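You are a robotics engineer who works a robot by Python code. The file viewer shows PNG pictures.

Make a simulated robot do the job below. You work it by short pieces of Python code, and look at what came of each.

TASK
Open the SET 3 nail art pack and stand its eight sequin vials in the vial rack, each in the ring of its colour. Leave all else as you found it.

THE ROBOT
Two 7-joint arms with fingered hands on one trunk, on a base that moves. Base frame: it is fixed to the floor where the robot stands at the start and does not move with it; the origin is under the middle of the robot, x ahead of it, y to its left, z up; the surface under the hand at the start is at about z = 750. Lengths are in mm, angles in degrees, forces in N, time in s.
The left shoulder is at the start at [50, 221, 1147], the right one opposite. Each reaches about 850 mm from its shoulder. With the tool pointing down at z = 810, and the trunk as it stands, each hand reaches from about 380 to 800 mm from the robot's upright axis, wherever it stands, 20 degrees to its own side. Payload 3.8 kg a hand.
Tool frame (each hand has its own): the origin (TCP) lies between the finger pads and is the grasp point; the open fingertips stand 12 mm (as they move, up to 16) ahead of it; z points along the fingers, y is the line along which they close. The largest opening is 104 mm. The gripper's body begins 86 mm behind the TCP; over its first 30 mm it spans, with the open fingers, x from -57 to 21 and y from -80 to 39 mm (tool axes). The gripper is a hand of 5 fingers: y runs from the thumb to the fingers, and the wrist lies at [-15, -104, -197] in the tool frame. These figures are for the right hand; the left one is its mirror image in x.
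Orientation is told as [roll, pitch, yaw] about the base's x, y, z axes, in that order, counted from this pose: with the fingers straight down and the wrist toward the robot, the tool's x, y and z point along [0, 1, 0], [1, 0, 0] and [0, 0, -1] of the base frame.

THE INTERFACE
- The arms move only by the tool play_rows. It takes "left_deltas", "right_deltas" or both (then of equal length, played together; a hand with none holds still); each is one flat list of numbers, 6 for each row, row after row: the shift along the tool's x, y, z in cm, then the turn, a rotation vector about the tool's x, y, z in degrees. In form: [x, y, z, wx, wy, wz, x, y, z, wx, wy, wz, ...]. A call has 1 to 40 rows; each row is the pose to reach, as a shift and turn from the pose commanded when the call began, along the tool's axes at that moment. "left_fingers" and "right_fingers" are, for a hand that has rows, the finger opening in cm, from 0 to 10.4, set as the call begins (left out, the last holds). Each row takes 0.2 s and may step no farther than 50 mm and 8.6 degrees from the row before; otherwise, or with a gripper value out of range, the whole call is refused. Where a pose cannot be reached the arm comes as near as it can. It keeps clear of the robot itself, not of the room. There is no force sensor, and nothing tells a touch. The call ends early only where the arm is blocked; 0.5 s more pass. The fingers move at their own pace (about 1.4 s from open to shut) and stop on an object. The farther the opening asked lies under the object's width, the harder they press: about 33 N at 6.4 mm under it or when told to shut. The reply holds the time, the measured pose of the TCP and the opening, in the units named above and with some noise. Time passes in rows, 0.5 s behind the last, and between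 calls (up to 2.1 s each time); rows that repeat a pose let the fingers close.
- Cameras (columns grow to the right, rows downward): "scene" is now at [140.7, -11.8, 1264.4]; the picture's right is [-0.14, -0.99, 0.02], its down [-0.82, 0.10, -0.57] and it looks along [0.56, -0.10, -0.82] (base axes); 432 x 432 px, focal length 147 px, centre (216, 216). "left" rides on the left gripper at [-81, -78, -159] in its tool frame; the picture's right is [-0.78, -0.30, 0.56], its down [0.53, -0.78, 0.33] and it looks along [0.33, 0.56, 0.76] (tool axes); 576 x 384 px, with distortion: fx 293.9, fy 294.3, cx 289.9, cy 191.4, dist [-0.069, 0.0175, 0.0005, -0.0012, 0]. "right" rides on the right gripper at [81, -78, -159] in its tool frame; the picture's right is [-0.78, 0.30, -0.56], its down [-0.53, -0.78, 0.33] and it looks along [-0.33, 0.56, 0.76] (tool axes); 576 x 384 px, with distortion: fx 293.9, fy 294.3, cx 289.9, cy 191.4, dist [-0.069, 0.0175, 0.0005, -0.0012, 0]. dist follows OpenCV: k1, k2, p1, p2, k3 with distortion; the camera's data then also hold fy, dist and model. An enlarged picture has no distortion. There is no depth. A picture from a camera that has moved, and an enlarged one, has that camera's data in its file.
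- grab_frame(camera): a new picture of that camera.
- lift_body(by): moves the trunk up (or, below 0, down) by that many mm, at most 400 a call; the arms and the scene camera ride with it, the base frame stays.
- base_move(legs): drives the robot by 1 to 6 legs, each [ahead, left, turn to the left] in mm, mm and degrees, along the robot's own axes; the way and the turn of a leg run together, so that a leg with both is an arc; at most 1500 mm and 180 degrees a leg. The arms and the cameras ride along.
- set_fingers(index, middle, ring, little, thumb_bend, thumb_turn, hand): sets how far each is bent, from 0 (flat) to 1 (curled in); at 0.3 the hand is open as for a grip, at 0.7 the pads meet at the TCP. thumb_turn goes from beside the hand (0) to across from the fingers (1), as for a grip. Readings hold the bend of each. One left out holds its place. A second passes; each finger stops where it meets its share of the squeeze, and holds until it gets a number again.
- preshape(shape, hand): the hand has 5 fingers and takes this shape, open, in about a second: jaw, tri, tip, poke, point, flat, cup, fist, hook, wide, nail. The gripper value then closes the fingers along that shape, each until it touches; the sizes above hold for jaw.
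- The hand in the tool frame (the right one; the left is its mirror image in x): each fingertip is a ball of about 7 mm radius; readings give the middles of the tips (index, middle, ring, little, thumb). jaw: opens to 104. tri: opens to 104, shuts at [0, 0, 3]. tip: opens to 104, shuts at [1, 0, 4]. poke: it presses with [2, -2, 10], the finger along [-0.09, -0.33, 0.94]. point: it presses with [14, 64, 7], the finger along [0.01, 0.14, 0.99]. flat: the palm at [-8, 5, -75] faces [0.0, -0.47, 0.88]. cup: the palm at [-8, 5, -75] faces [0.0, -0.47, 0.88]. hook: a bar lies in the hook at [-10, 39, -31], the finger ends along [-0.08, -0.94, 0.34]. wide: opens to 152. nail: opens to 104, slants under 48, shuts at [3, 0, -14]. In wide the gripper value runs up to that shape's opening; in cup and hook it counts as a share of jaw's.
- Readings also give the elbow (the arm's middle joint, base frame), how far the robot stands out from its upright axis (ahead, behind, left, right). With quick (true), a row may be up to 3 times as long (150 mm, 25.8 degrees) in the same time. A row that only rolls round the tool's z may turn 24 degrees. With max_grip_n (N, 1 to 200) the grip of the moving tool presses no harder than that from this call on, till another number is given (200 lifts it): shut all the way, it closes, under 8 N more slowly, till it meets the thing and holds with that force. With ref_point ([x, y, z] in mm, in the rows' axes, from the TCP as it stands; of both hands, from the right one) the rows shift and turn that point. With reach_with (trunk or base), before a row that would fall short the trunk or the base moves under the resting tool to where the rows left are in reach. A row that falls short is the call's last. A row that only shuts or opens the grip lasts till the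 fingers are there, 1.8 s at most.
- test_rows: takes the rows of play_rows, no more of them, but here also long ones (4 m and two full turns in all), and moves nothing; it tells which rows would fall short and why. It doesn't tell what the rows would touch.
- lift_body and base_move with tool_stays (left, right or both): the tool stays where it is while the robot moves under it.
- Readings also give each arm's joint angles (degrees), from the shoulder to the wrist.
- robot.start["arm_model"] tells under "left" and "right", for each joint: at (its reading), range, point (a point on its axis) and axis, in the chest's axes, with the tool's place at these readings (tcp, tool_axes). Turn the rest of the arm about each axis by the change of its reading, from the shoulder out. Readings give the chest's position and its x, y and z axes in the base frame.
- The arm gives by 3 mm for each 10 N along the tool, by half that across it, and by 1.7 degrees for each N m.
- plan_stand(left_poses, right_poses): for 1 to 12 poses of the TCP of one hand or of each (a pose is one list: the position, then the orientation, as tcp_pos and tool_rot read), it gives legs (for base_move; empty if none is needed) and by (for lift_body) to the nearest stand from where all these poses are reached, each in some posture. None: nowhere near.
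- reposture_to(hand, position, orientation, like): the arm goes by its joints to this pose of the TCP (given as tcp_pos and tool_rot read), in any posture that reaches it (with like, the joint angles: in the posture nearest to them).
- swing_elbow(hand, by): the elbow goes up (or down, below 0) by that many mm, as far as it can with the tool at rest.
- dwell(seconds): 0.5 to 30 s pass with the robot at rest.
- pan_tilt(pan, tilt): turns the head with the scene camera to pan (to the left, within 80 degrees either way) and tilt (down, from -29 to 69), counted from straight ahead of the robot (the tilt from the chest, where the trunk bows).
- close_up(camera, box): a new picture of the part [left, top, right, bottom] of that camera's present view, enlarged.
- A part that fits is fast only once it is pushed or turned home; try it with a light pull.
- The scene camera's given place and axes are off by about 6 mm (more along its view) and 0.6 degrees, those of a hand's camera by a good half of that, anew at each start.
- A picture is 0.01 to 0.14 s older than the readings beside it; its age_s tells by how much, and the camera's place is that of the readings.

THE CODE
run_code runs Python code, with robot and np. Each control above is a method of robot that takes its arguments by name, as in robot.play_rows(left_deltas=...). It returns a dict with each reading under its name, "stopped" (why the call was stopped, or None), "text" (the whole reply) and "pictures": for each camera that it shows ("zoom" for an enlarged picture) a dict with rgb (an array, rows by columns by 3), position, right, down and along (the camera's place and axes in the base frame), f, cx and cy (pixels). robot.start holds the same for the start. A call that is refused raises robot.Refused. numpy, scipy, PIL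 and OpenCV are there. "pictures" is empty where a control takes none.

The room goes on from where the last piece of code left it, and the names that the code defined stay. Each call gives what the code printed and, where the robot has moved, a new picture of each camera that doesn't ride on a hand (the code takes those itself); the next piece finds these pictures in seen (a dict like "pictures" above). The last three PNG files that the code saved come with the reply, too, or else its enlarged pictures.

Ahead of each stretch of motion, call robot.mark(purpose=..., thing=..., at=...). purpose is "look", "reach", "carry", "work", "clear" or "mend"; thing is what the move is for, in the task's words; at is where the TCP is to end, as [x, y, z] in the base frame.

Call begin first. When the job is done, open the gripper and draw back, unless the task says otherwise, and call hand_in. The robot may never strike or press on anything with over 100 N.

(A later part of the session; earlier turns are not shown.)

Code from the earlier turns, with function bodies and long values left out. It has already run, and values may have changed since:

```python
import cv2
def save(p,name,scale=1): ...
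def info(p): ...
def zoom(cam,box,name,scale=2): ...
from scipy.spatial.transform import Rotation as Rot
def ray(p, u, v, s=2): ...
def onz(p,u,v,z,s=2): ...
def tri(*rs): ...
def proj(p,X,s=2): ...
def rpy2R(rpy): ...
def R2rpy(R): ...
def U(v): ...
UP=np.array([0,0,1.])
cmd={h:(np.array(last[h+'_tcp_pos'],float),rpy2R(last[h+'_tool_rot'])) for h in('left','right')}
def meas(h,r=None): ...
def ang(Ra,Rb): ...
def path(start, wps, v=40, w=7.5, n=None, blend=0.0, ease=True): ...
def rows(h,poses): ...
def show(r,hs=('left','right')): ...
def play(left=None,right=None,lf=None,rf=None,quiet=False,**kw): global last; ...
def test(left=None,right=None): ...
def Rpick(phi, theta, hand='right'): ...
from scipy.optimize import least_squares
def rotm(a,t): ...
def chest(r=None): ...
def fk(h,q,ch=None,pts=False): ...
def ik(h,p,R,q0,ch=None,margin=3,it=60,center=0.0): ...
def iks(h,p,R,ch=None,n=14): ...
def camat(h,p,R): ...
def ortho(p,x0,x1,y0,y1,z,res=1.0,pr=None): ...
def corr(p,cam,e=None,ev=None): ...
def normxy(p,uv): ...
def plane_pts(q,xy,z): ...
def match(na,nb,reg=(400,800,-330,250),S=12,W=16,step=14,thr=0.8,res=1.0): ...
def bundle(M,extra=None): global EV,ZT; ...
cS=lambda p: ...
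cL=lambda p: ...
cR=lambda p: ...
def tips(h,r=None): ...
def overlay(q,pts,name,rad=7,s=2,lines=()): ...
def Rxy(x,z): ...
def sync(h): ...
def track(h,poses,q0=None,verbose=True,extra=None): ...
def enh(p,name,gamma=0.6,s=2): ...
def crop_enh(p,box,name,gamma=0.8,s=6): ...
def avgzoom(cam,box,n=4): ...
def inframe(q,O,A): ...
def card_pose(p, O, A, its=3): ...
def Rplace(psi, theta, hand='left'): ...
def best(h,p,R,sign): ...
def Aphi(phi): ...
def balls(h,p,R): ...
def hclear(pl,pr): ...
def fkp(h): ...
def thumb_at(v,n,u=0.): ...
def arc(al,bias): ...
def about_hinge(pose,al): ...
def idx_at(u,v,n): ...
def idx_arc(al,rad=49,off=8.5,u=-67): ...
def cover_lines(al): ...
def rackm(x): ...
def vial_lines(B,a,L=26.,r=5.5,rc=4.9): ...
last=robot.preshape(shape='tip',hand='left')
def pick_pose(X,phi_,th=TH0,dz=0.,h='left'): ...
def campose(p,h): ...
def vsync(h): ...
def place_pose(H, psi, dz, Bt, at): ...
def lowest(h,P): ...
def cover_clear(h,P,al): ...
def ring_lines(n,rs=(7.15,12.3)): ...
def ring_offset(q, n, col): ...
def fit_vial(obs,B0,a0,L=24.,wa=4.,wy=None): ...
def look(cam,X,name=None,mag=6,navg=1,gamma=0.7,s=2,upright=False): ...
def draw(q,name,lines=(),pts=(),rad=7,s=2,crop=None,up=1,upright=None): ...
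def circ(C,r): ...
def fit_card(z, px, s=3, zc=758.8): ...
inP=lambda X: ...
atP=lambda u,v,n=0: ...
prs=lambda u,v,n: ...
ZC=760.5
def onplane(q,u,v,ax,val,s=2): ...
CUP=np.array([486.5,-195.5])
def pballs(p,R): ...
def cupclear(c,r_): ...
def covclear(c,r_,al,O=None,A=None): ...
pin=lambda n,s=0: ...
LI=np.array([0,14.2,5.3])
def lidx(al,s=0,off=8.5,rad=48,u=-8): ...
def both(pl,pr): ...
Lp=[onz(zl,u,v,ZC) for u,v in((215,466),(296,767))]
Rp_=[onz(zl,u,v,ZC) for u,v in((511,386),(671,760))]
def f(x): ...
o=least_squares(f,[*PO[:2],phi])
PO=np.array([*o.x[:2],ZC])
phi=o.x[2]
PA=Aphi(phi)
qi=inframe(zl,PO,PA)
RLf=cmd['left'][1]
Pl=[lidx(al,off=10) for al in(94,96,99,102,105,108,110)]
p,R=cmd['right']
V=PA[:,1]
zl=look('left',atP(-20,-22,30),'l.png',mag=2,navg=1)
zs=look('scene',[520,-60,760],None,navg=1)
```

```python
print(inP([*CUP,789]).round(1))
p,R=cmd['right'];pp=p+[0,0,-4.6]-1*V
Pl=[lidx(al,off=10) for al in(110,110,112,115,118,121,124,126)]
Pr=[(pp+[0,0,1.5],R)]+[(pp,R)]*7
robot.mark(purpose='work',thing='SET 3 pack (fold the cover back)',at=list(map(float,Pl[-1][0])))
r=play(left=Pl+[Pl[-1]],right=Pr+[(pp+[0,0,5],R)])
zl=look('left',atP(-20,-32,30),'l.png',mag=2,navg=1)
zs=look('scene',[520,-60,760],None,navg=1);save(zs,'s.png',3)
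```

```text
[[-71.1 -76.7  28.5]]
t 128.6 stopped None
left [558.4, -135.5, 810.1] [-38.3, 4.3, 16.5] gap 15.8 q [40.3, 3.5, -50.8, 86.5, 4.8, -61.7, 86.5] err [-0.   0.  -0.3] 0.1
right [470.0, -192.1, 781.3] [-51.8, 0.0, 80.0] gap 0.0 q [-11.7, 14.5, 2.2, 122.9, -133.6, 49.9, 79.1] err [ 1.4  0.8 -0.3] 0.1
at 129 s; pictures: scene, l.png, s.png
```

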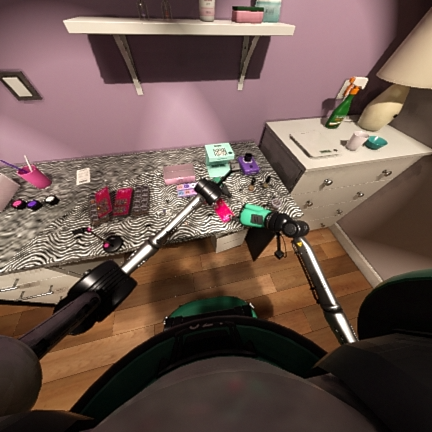

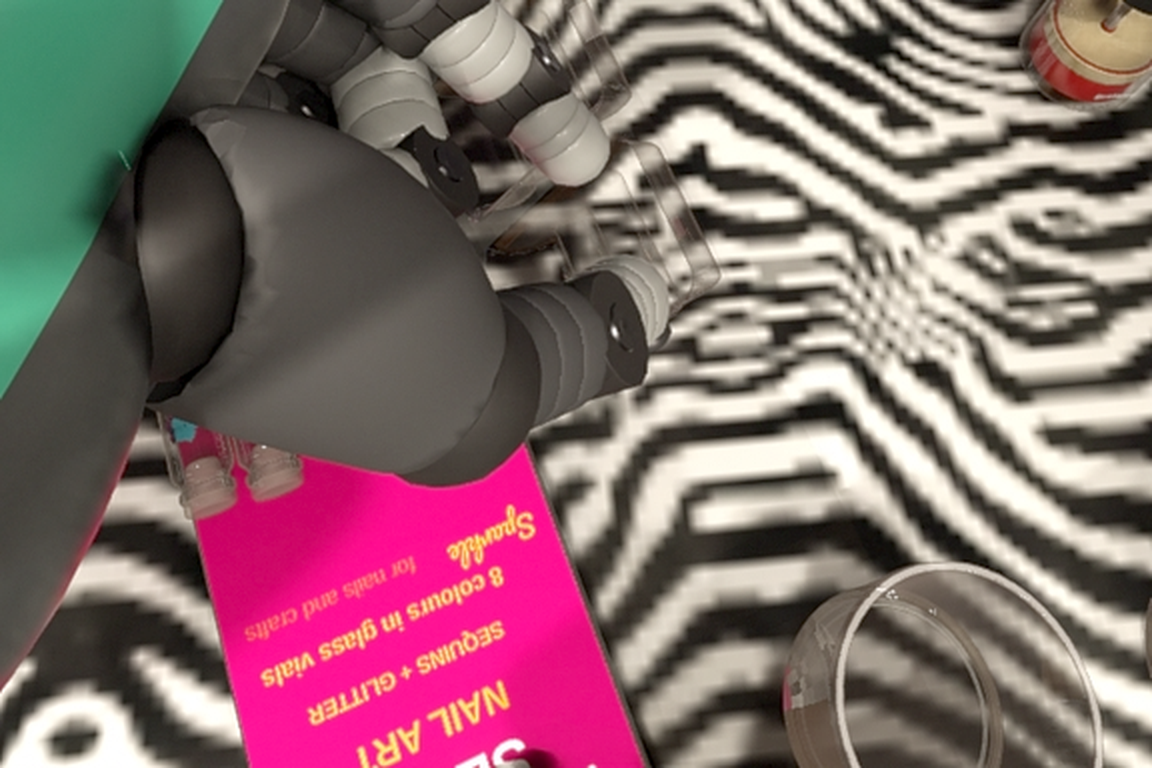

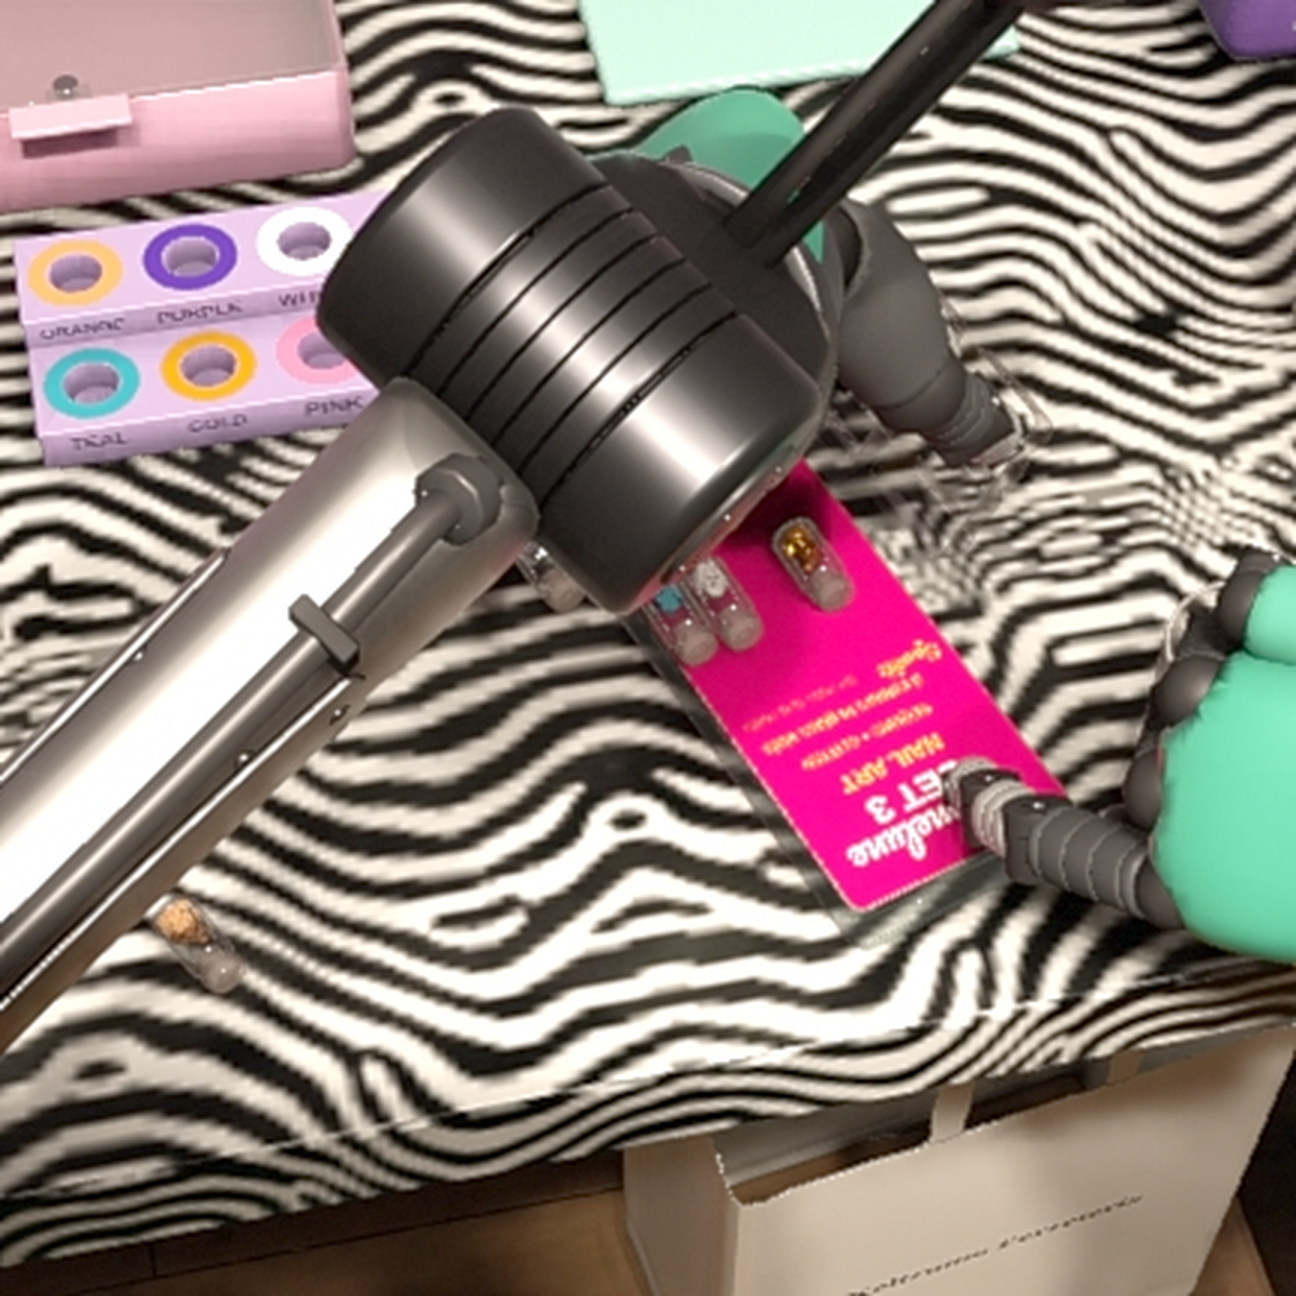

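```python
vsync('left');vsync('right')
pr,Rr=cmd['right'];Rpk=rpy2R([-62,0,92]);park=(np.array([468.,-282.,842.]),Rpk)
Pr=path((pr,Rr),[(pr+[-12,-4,45],Rr),park],v=30,blend=0.7,n=14)
pl,Rl=cmd['left']
hv=pick_pose(atP(-14,24,7.8),phi,dz=24)
Pl=path((pl,Rl),[(pl+30*PA[:,1]+[0,0,22],Rot.from_matrix([Rl,hv[1]]).mean([0.85,0.15]).as_matrix()),(hv[0]+[8,8,35],Rot.from_matrix([Rl,hv[1]]).mean([0.15,0.85]).as_matrix()),hv],v=30,w=7.6,blend=1.0)
Pr=path((pr,Rr),[(pr+[-12,-4,45],Rr),park],v=30,blend=0.7,n=8);Pr+=[Pr[-1]]*(len(Pl)-8)
for a,b in zip(Pl,Pr):
    c,r_=pballs(*b);cl,rl=balls('left',*a);print(cupclear(c,r_),covclear(c,r_,124),'L',covclear(cl,rl,124),lowest('left',[a]),both(a,b))
track('left',Pl[::3]+[Pl[-1]]);track('right',Pr[3:8:2]);test(left=Pl,right=Pr)
```

```text
(24, 8) (21, 0) L (13, 0) [804] (50, 6, 13)
(33, 8) (30, 0) L (30, 0) [814] (53, 4, 0)
(39, 0) (35, 0) L (40, 0) [818] (53, 4, 0)
(34, 0) (28, 0) L (43, 0) [817] (60, 4, 0)
(28, 0) (18, 0) L (45, 0) [816] (76, 4, 0)
(28, 0) (19, 0) L (47, 0) [816] (93, 21, 14)
(32, 0) (30, 0) L (49, 0) [815] (101, 21, 14)
(35, 0) (37, 0) L (52, 0) [815] (105, 21, 14)
(35, 0) (37, 0) L (54, 0) [815] (103, 21, 14)
(35, 0) (37, 0) L (55, 1) [815] (104, 21, 14)
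(35, 0) (37, 0) L (56, 1) [815] (108, 21, 14)
(35, 0) (37, 0) L (57, 1) [815] (108, 13, 0)
(35, 0) (37, 0) L (58, 1) [816] (101, 13, 2)
(35, 0) (37, 0) L (58, 2) [816] (95, 13, 2)
(35, 0) (37, 0) L (56, 2) [817] (89, 13, 2)
(35, 0) (37, 0) L (49, 2) [809] (80, 13, 2)
(35, 0) (37, 0) L (37, 2) [794] (70, 13, 2)
(35, 0) (37, 0) L (29, 2) [784] (66, 13, 2)
[ 555. -126.  816.] q [ 42.   6. -53.  89.   6. -63.  86.] e 0.0 0.0 elb [227. 229. 913.] wr [427. -27. 970.] cam [ 480. -116.  995.] 
[ 542. -102.  831.] q [ 47.  12. -59.  96.   8. -67.  73.] e 0.0 0.0 elb [244. 259. 929.] wr [411. -17. 991.] cam [ 442. -119.  997.] 
[534. -95. 831.] q [ 52.  15. -67.  98.   6. -68.  61.] e 0.0 0.0 elb [259. 271. 947.] wr [396. -25. 993.] cam [ 405. -129.  973.] 
[525. -88. 831.] q [ 56.  17. -74. 100.   5. -68.  48.] e 0.0 0.0 elb [271. 279. 962.] wr [378. -31. 989.] cam [ 370. -126.  941.] 
[517. -81. 831.] q [ 60.  18. -81. 103.   2. -68.  34.] e 0.0 0.0 elb [279. 287. 975.] wr [359. -33. 981.] cam [ 340. -108.  907.] 
[508. -77. 822.] q [ 62.  20. -87. 105.  -2. -66.  20.] e 0.0 0.0 elb [282. 292. 981.] wr [338. -32. 961.] cam [319. -80. 867.] 
[501. -83. 795.] q [ 59.  18. -90. 102.  -7. -64.  14.] e 0.0 0.0 elb [274. 285. 968.] wr [327. -37. 929.] cam [310. -72. 830.] 
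[ 460. -216.  831.] q [ -14.   22.    8.  129. -124.   52.   80.] e 0.0 0.0 elb [ -23. -335.  887.] wr [ 297. -301.  958.] cam [ 275. -271.  858.] 
[ 465. -257.  838.] q [ -16.   31.   14.  124. -103.   48.   64.] e 0.0 0.0 elb [ -25. -377.  911.] wr [ 301. -357.  952.] cam [ 285. -330.  850.] 
[ 468. -282.  842.] q [-17.  34.  18. 119. -91.  50.  52.] e 0.0 0.0 elb [ -23. -390.  920.] wr [ 305. -392.  948.] cam [ 292. -366.  845.] 
every row is in reach
left fingertips at the last pose, as now bent (base frame): [[510.0, -95.0, 795.0], [471.0, -90.0, 833.0], [472.0, -86.0, 851.0], [474.0, -85.0, 864.0], [498.0, -67.0, 795.0]]
right fingertips at the last pose, as now bent (base frame): [[459.0, -218.0, 828.0], [422.0, -289.0, 878.0], [424.0, -291.0, 893.0], [427.0, -292.0, 906.0], [435.0, -251.0, 839.0]]
at 129 s; pictures: scene
```

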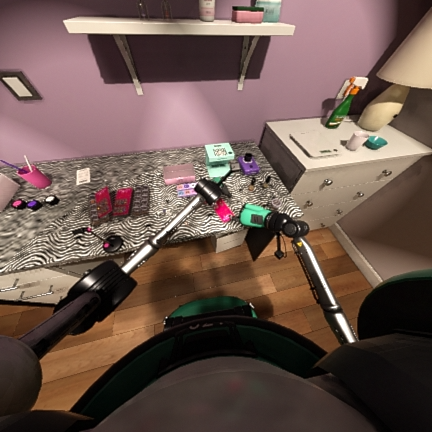

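```python
robot.mark(purpose='reach',thing='teal sequin vial',at=list(map(float,hv[0])))
r=play(left=Pl,right=Pr)
zl=look('left',atP(15,15,8),'l.png',mag=4,navg=3,upright=True)
zs=look('scene',[545,-60,760],None,navg=4);save(zs,'s.png',3)
zr=look('right',atP(15,20,10),'r.png',mag=5,navg=4,upright=True,gamma=0.6)
print(r['left_fingertips'])
```

```text
t 132.8 stopped None
left [501.8, -82.1, 798.8] [52.1, 0.1, -69.4] gap 15.8 q [63.5, 18.3, -93.2, 102.1, -5.4, -64.0, 17.0] err [0.7 0.5 3.3] 0.3
right [469.6, -281.1, 842.0] [-61.9, 0.2, 92.0] gap 0.0 q [-13.6, 26.3, 19.8, 119.6, -96.7, 56.7, 52.2] err [1.6 0.9 0. ] 0.2
[[0.3, 14.5, 3.7], [8.3, -3.8, -47.2], [25.1, -6.7, -56.2], [36.2, -8.0, -62.3], [0.5, -16.3, 2.9]]
at 133 s; pictures: scene, l.png, s.png, r.png
```

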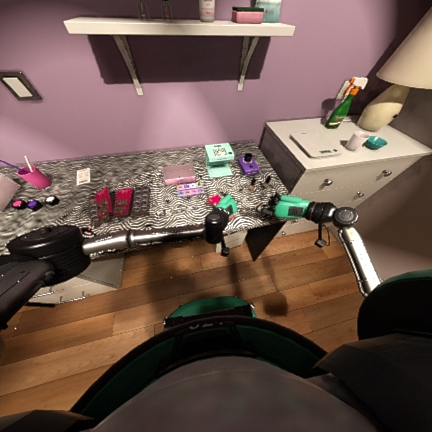

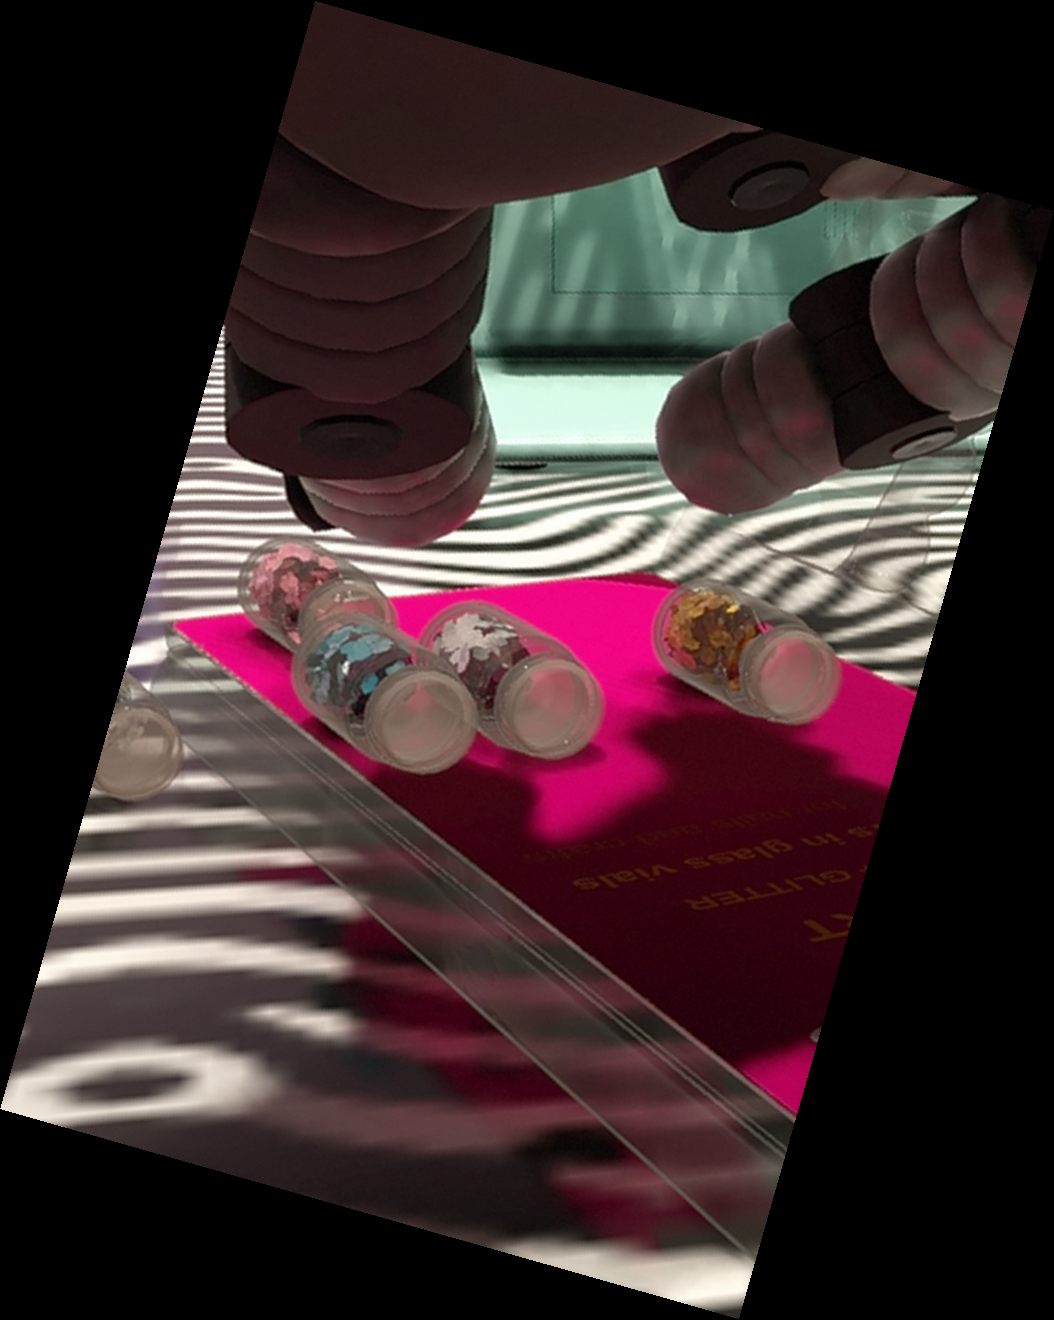

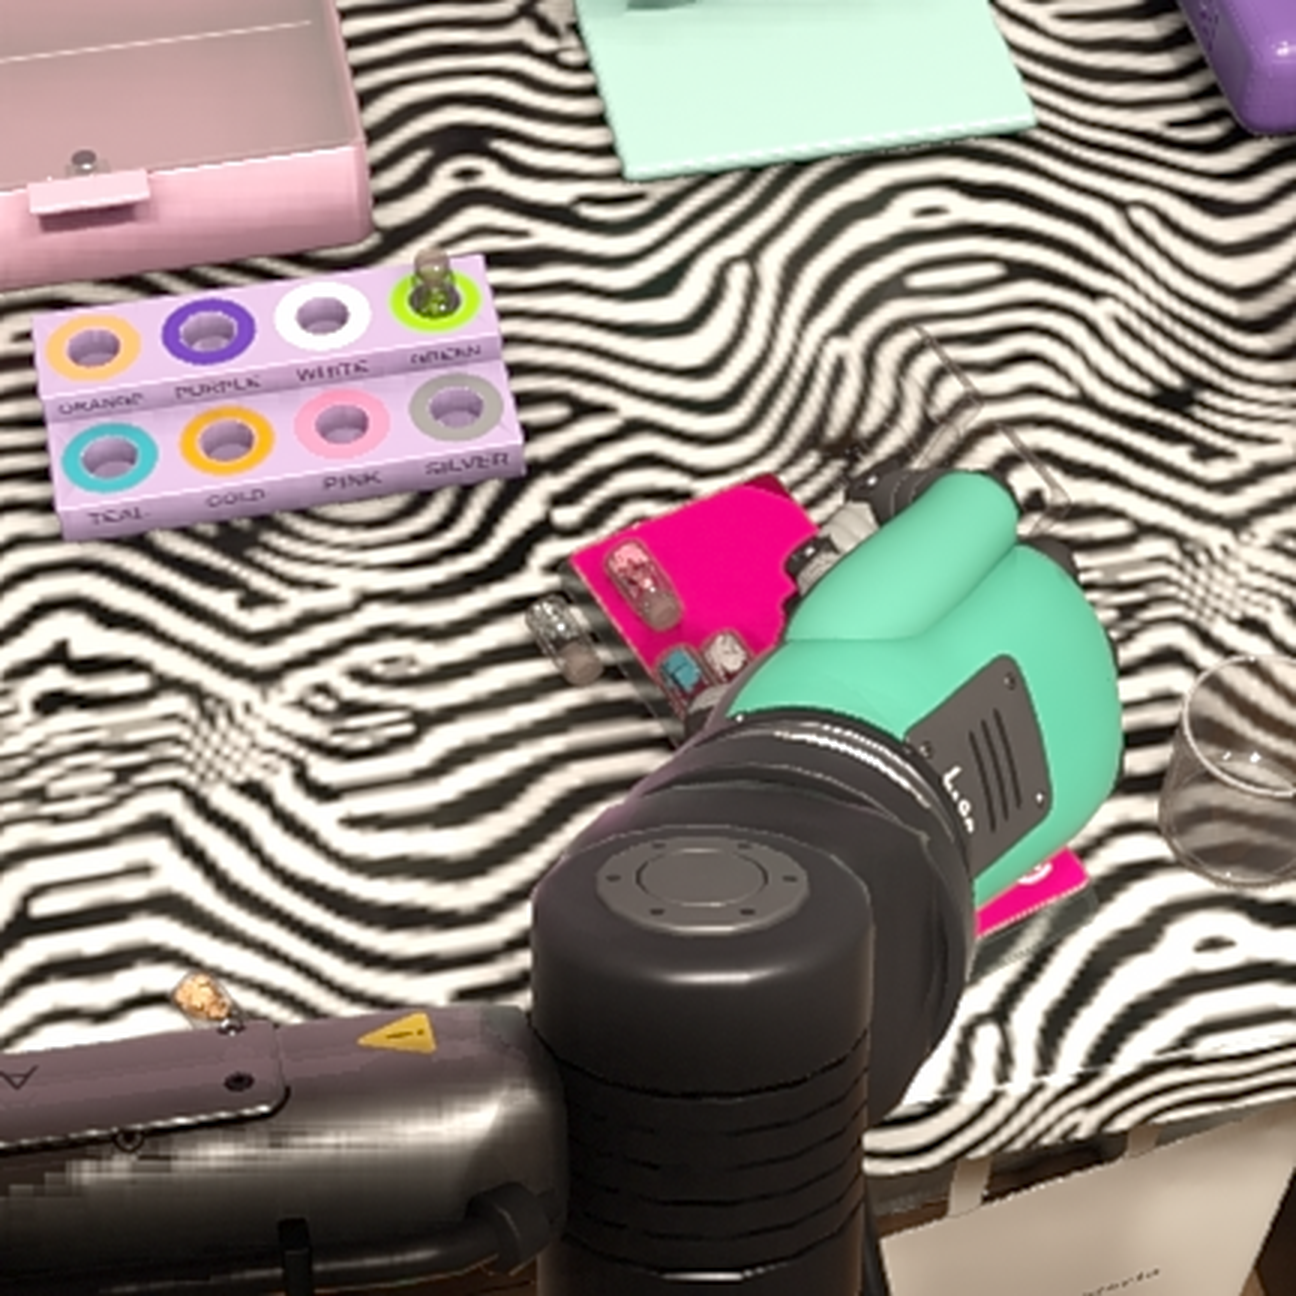

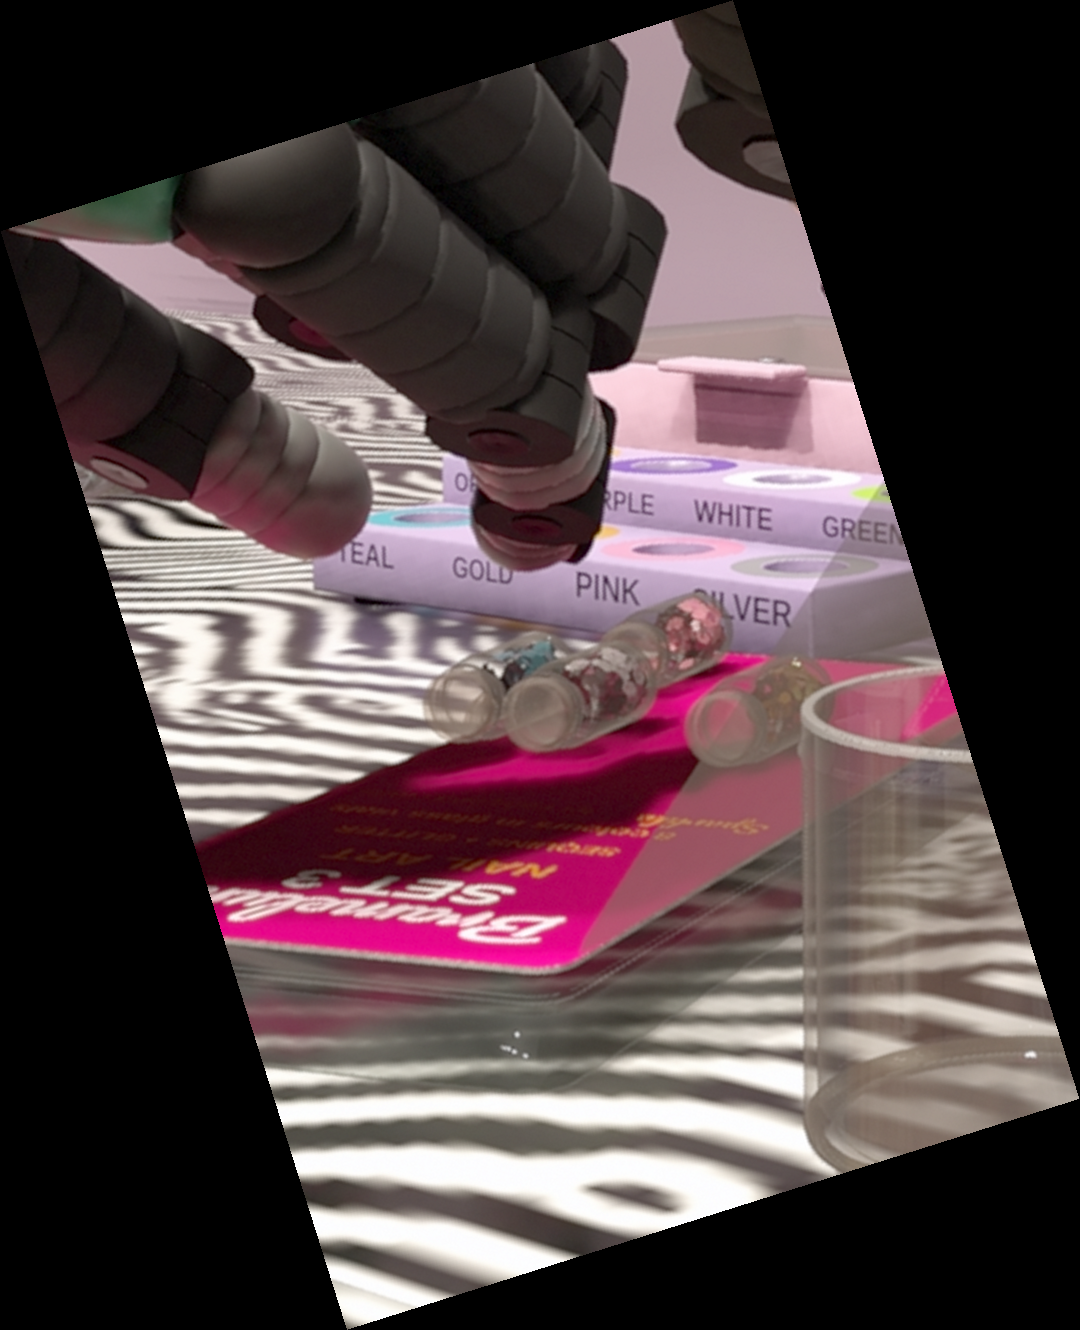

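```python
def virt(z,X,span,W=1000,H=760):
    o=np.array(z['position'],float);al=np.array(X,float)-o;d=np.linalg.norm(al);al/=d
    rt=U(np.cross(al,UP));dn=np.cross(al,rt);f=W*d/span
    v=dict(position=o,right=rt,down=dn,along=al,f=f,cx=(W-1)/2,cy=(H-1)/2)
    uu,vv=np.meshgrid(np.arange(W),np.arange(H));D=((uu-v['cx'])/f)[...,None]*rt+((vv-v['cy'])/f)[...,None]*dn+al
    c=np.stack([D@np.array(z[k],float) for k in('right','down','along')],-1)
    mx=c[...,0]/c[...,2]*z['f']+z['cx'];my=c[...,1]/c[...,2]*z.get('fy',z['f'])+z['cy']
    v['rgb']=cv2.remap(np.asarray(z['rgb']).astype(np.uint8),mx.astype(np.float32),my.astype(np.float32),cv2.INTER_CUBIC)
    return v
def view(cam,X,span=60,name=None,navg=3,gamma=0.65,lines=(),pts=(),rad=7,W=1000,H=760):
    p=robot.grab_frame(camera=cam)['pictures'][cam];D=np.array(X)-p['position'];dz=D@np.array(p['along']);d=np.linalg.norm(D)
    px=span/dz*p['f']*(d/dz)**0.5*1.05;mag=float(np.clip(p['rgb'].shape[0]/px,1,6))
    v=virt(look(cam,X,None,mag=mag,navg=navg,gamma=gamma),X,span,W,H)
    if name: draw(v,name,lines,pts,rad,s=1)
    return v
R1=lambda v,a,b:ray(v,a,b,1)
vl=view('left',atP(10,12,6),70,'l.png');vr=view('right',atP(10,12,6),70,'r.png',navg=5)
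for n,(a,b) in dict(pink=((626,558),(661,612)),silver=((547,612),(583,665)),teal=((677,664),(677,664)),white=((724,650),(724,650))).items():
    zz=755 if n=='silver' else 766
    print(n,inP(onz(zs,*a,zz,3)).round(1),inP(onz(zs,*b,zz,3)).round(1))
print(inP([onz(zs,567,556,ZC,3),onz(zs,775,472,ZC,3),onz(zs,1088,880,ZC,3)]).round(1))
```

```text
pink [[59.8 23.4  5.5]] [[40.4 23.9  5.5]]
silver [[61.8 44.9 -5.5]] [[42.5 44.7 -5.5]]
teal [[24.2 28.2  5.5]] [[24.2 28.2  5.5]]
white [[22.6 16.   5.5]] [[22.6 16.   5.5]]
[[ 71.6  34.1   0. ]
 [ 72.  -26.5   0. ]
 [-73.2 -28.1   0. ]]
at 133 s; pictures: l.png, r.png
```

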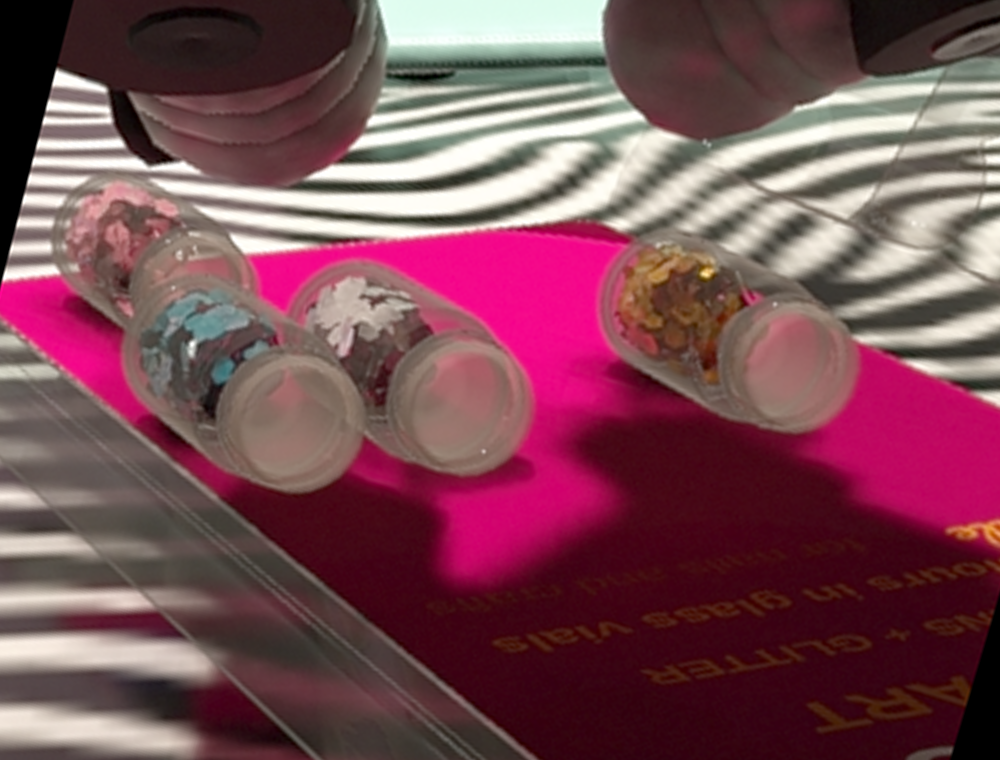

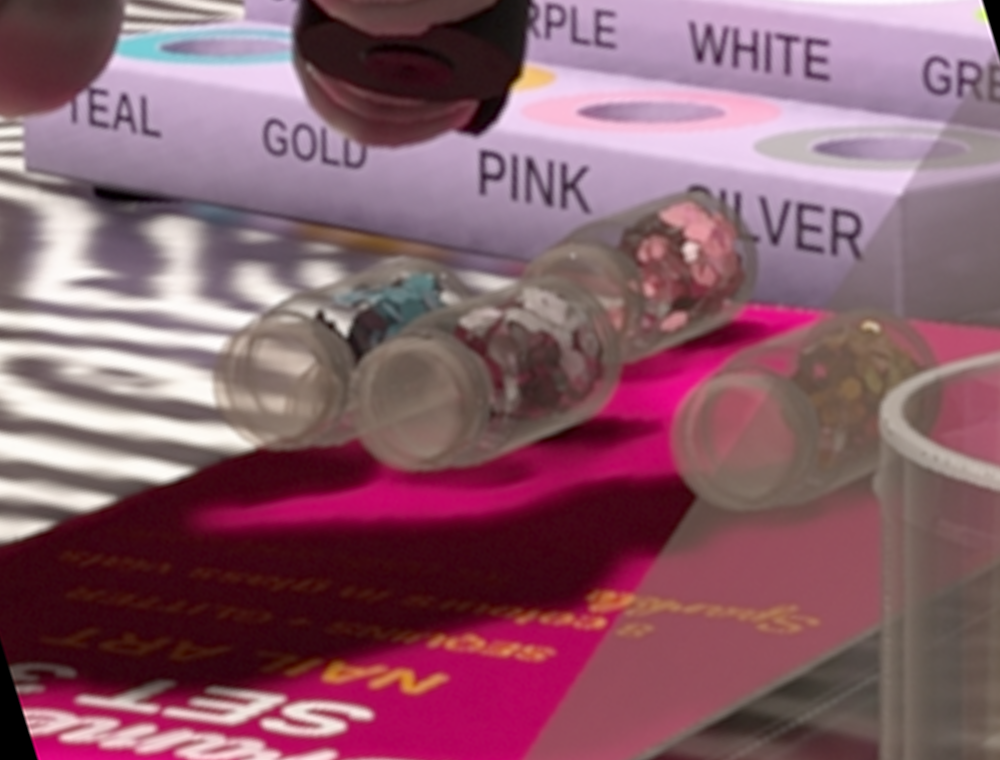

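```python
CK={}
for n,a,b,bb_ in(('teal',(298,424),(277,380),(197,345)),('white',(470,406),(412,403),(360,330)),('gold',(798,366),(735,440),(672,297))):
    X,e=tri(R1(vl,*a),R1(vr,*b));CK[n]=X
    Bq=onz(vl,*bb_,X[2],1);print(n,X,e,inP(X).round(1),'bottom',inP(Bq).round(1),'L only',inP(onz(vl,*a,766,1)).round(1))
print('edge',inP([onz(vl,5,325,ZC,1),onz(vl,530,757,ZC,1)]).round(1))
vsync('left');p,R=cmd['left'];tl=np.array(last['left_fingertips'])[[0,4]];T=p+tl@R.T;print(inP(T).round(1))
vl2=view('left',atP(-5,22,18),90,'l.png',pts=T,lines=sum([vial_lines(CK[n]+24*PA[:,0],-PA[:,0],24) for n in CK],[]))
vr2=view('right',atP(-5,22,18),90,'r.png',pts=T,lines=sum([vial_lines(CK[n]+24*PA[:,0],-PA[:,0],24) for n in CK],[]))
```

```text
teal [522.  -69.7 765.8] [0.3, 0.3] [[ 6.9 28.2  5.3]] bottom [[29.5 27.7  5.3]] L only [[ 7.1 28.1  5.5]]
white [524.8 -81.4 765.8] [0.5, 0.5] [[ 5.3 16.2  5.3]] bottom [[28.6 15.2  5.3]] L only [[ 6.4 15.8  5.5]]
gold [ 533.5 -105.1  765.9] [0.5, 0.5] [[ 5.  -9.   5.4]] bottom [[ 27.7 -10.3   5.4]] L only [[ 6.2 -9.7  5.5]]
edge [[ 59.9  34.1   0. ]
 [-39.7  32.    0. ]]
[[-13.1   8.   36. ]
 [-13.5  38.8  36.7]]
at 133 s; pictures: l.png, r.png
```

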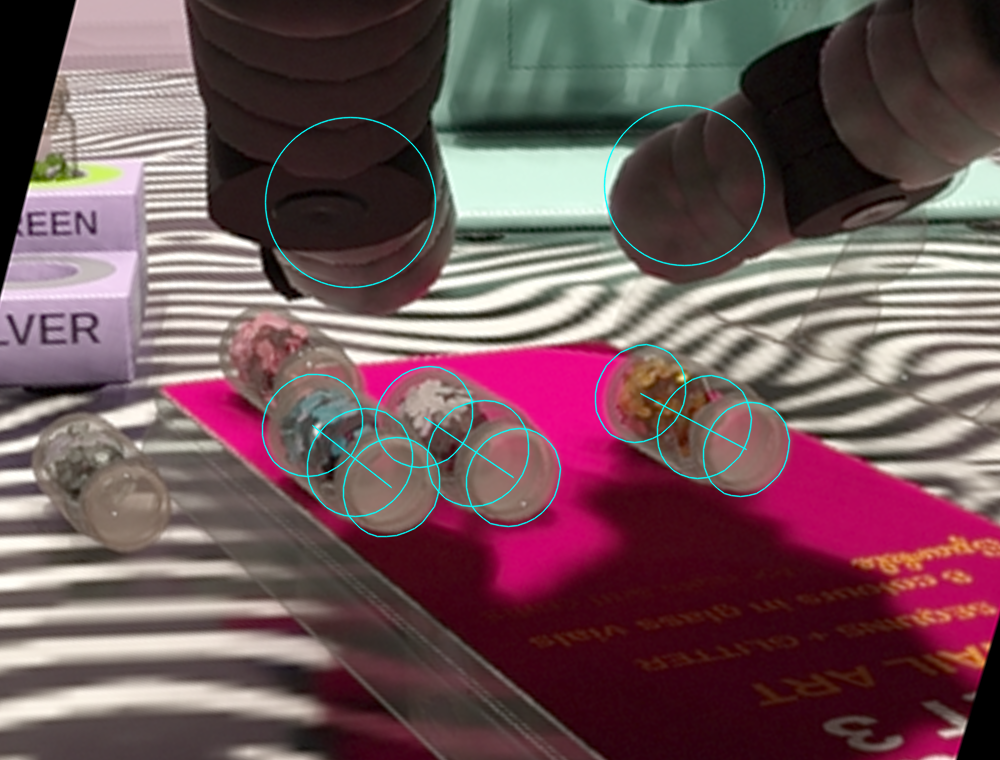

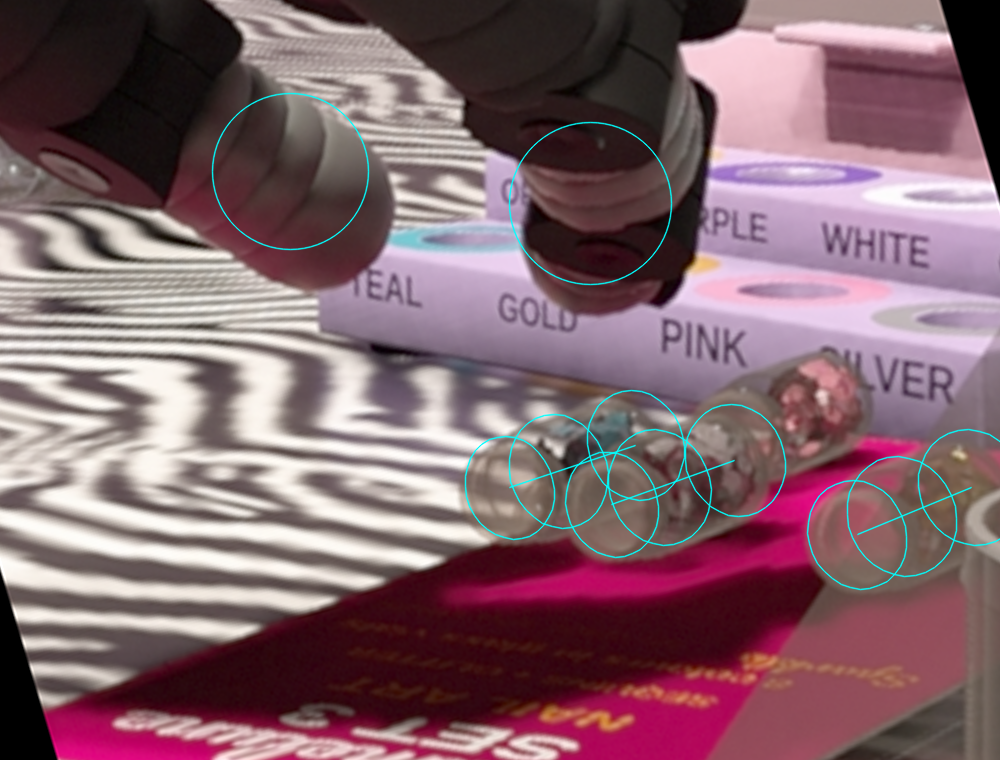

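```python
Ti,e1=tri(R1(vl2,688,205),R1(vr2,600,235));Tt,e2=tri(R1(vl2,368,228),R1(vr2,313,210));print(inP([Ti,Tt]).round(1),e1,e2,((np.array([Ti,Tt])-p)@R).round(1),tl)
for i in range(4):
    pic=robot.grab_frame(camera='left')['pictures']['left'];pc,Rc=campose(pic,'left');print((pc-p).round(2),ang(Rc,R).__round__(2))
print(meas('left')[0]-p)
```

```text
[[-12.6   7.2  33.7]
 [-12.5  36.9  33.7]] [0.5, 0.5] [0.5, 0.5] [[ -1.2  15.3   5.5]
 [ -1.2 -14.4   5.5]] [[  0.3  14.5   3.7]
 [  0.5 -16.3   2.9]]
[ 0.38 -0.3  -0.97] 0.03
[ 0.38 -0.3  -0.97] 0.03
[ 0.38 -0.3  -0.97] 0.03
[ 0.38 -0.3  -0.97] 0.03
[-0.7121179   1.07988657  0.25359006]
at 133 s; pictures: none, as the robot has not moved
```

```python
def csync(h):
    cmd[h]=campose(robot.grab_frame(camera=h)['pictures'][h],h);return cmd[h]
PIN=np.array([-0.6,0,4.7]);p,R=csync('left')
C=p+R@np.array([0,10,-20])
vl3=view('left',C,130,'l.png',gamma=0.45);vr3=view('right',C,130,'r.png',gamma=0.45,navg=5)
```

```text
at 133 s; pictures: l.png, r.png
```

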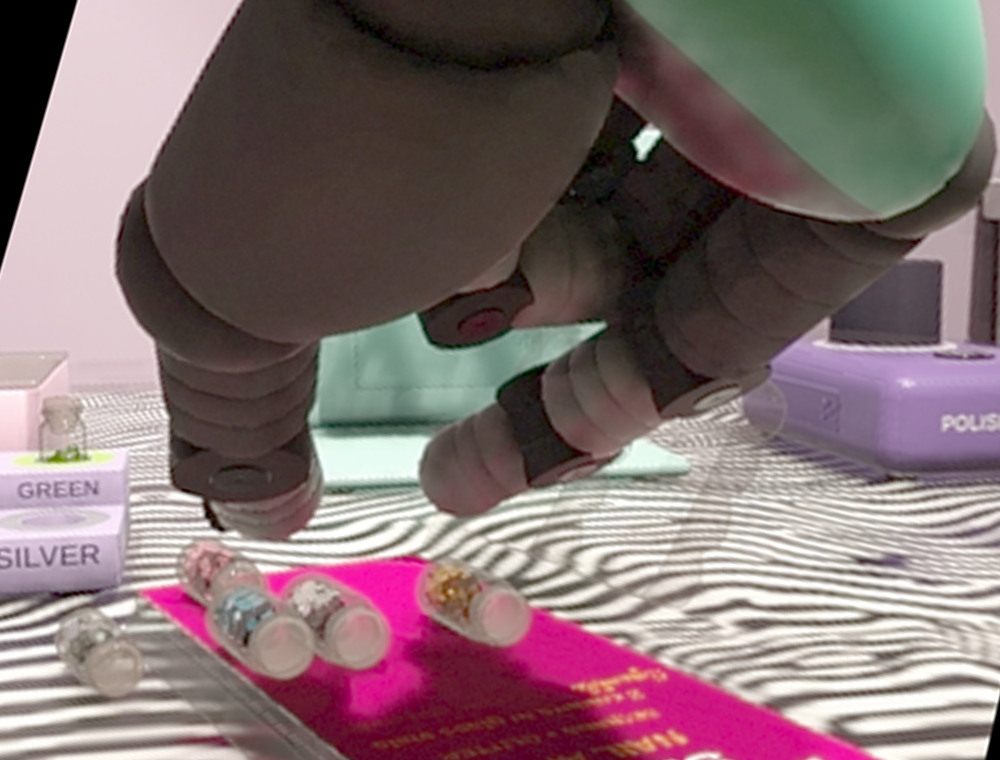

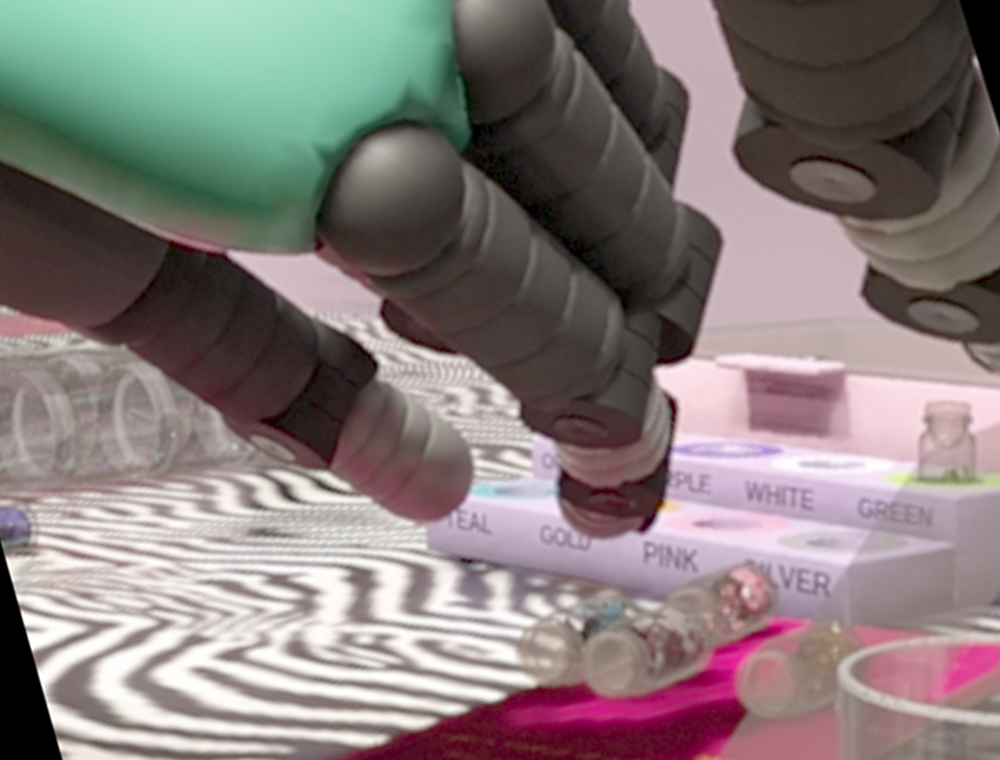

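```python
for n,a,b in(('iDIP',(580,472),(610,497)),('iPIP',(717,397),(580,424)),('tIP',(240,478),(272,447)),('iMCP',(945,160),(395,195))):
    X,e=tri(R1(vl3,*a),R1(vr3,*b));print(n,((X-p)@R).round(1),e,(inP(X)-inP(p+R@PIN)).round(1))
```

```text
iDIP [-9.2 24.7 -8.4] [0.4, 0.4] [[-15.7 -24.6   1.3]]
iPIP [-12.1  32.3 -32.1] [0.4, 0.4] [[-36.2 -32.1  13.5]]
tIP [ -9.3 -25.7 -15. ] [0.8, 0.8] [[-20.8  25.8   5.3]]
iMCP [-13.   31.4 -79.1] [0.3, 0.3] [[-73.9 -31.1  41.8]]
at 133 s; pictures: none, as the robot has not moved
```

```python
LCAP=[((-0.6,14.9,4.7),(-1.7,24.7,-8.4),7.3),((-1.7,24.7,-8.4),(-3.6,32.3,-32.1),8.2),((-3.6,32.3,-32.1),(-10,31,-79),9.8),((-0.6,-14.8,4.7),(0.5,-25.7,-15),7.8),((0.5,-25.7,-15),(0,-38,-48),10.5),((0,-38,-48),(-3,-40,-85),20),((13,31,-35),(10,8,-33),9.5),((10,8,-33),(8.3,-3.8,-47),8.5),((28,29,-40),(26,5,-42),9.5),((41,22,-48),(38,2,-49),9),((13,31,-35),(10,30,-80),10),((28,29,-40),(27,28,-82),10)]
def lpts(p,R,open_=15):
    c=[];r_=[];ids=[]
    for i,(a,b,r0) in enumerate(LCAP):
        for t in np.linspace(0,1,7):
            x=np.array(a)*(1-t)+np.array(b)*t
            if i<5: x=x+np.array([0,np.sign(x[1])*(open_-15)/2*np.clip((x[2]+80)/85,0,1),0])
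            c.append(x);r_.append(r0);ids.append(i)
    return p+np.array(c)@R.T,np.array(r_),ids
def vclear(pose,B,T,open_=15):
    c,r_,ids=lpts(*pose,open_);a=U(T-B);L=np.linalg.norm(T-B);s=(c-B)@a;rad=np.linalg.norm(c-B-s[:,None]*a,axis=1)
    D=np.hypot(np.maximum(rad-5.5,0),s-np.clip(s,0,L))-r_;return round(float(D.min()),1),ids[D.argmin()]
VI={}
for n,(c_,b_) in dict(teal=((6.9,28.2),(30.5,27.8)),white=((5.5,16.0),(29.3,15.3)),gold=((5.3,-9.2),(29,-10.2))).items(): VI[n]=(atP(*b_,5.4),atP(*c_,5.4))
VI['silver']=(atP(65,44.9,-5.6),atP(41,44.7,-5.6))
X,e=tri(R1(vl,193,288),R1(vr,577,300));print(inP(X),e);X,e=tri(R1(vl,115,237),R1(vr,700,257));print(inP(X),e)
VI['pink']=(atP(63.5,23.3,5.4),atP(39.7,23.8,5.4))
draw(vl,'l.png',vial_lines(VI['pink'][0],VI['pink'][1]-VI['pink'][0],24),s=1);draw(vr,'r.png',vial_lines(VI['pink'][0],VI['pink'][1]-VI['pink'][0],24),s=1)
for sk,th in((0,38),(6,38),(6,41),(10,41)):
    P_=pick_pose(atP(46.2,24,7.8),phi+sk,th);c,r_,_=lpts(*P_)
    print(sk,th,{n:vclear(P_,*VI[n]) for n in VI},covclear(c,r_,121,PO+3*PA[:,1]))
```

```text
[[43.24533364 23.38449536  5.4       ]] [0.5, 0.5]
[[63.87969317 23.32786823  5.2       ]] [0.3, 0.3]
0 38 {'teal': (7.2, 3), 'white': (6.0, 0), 'gold': (1.1, 1), 'silver': (1.4, 3), 'pink': (2.0, 0)} (21, 14)
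6 38 {'teal': (5.5, 3), 'white': (8.1, 0), 'gold': (1.5, 1), 'silver': (1.4, 3), 'pink': (1.8, 0)} (18, 14)
6 41 {'teal': (5.8, 3), 'white': (8.4, 0), 'gold': (2.5, 1), 'silver': (1.4, 3), 'pink': (1.8, 0)} (19, 14)
10 41 {'teal': (4.7, 3), 'white': (9.8, 0), 'gold': (3.1, 1), 'silver': (1.4, 3), 'pink': (1.7, 0)} (17, 14)
at 133 s; pictures: l.png, r.png
```

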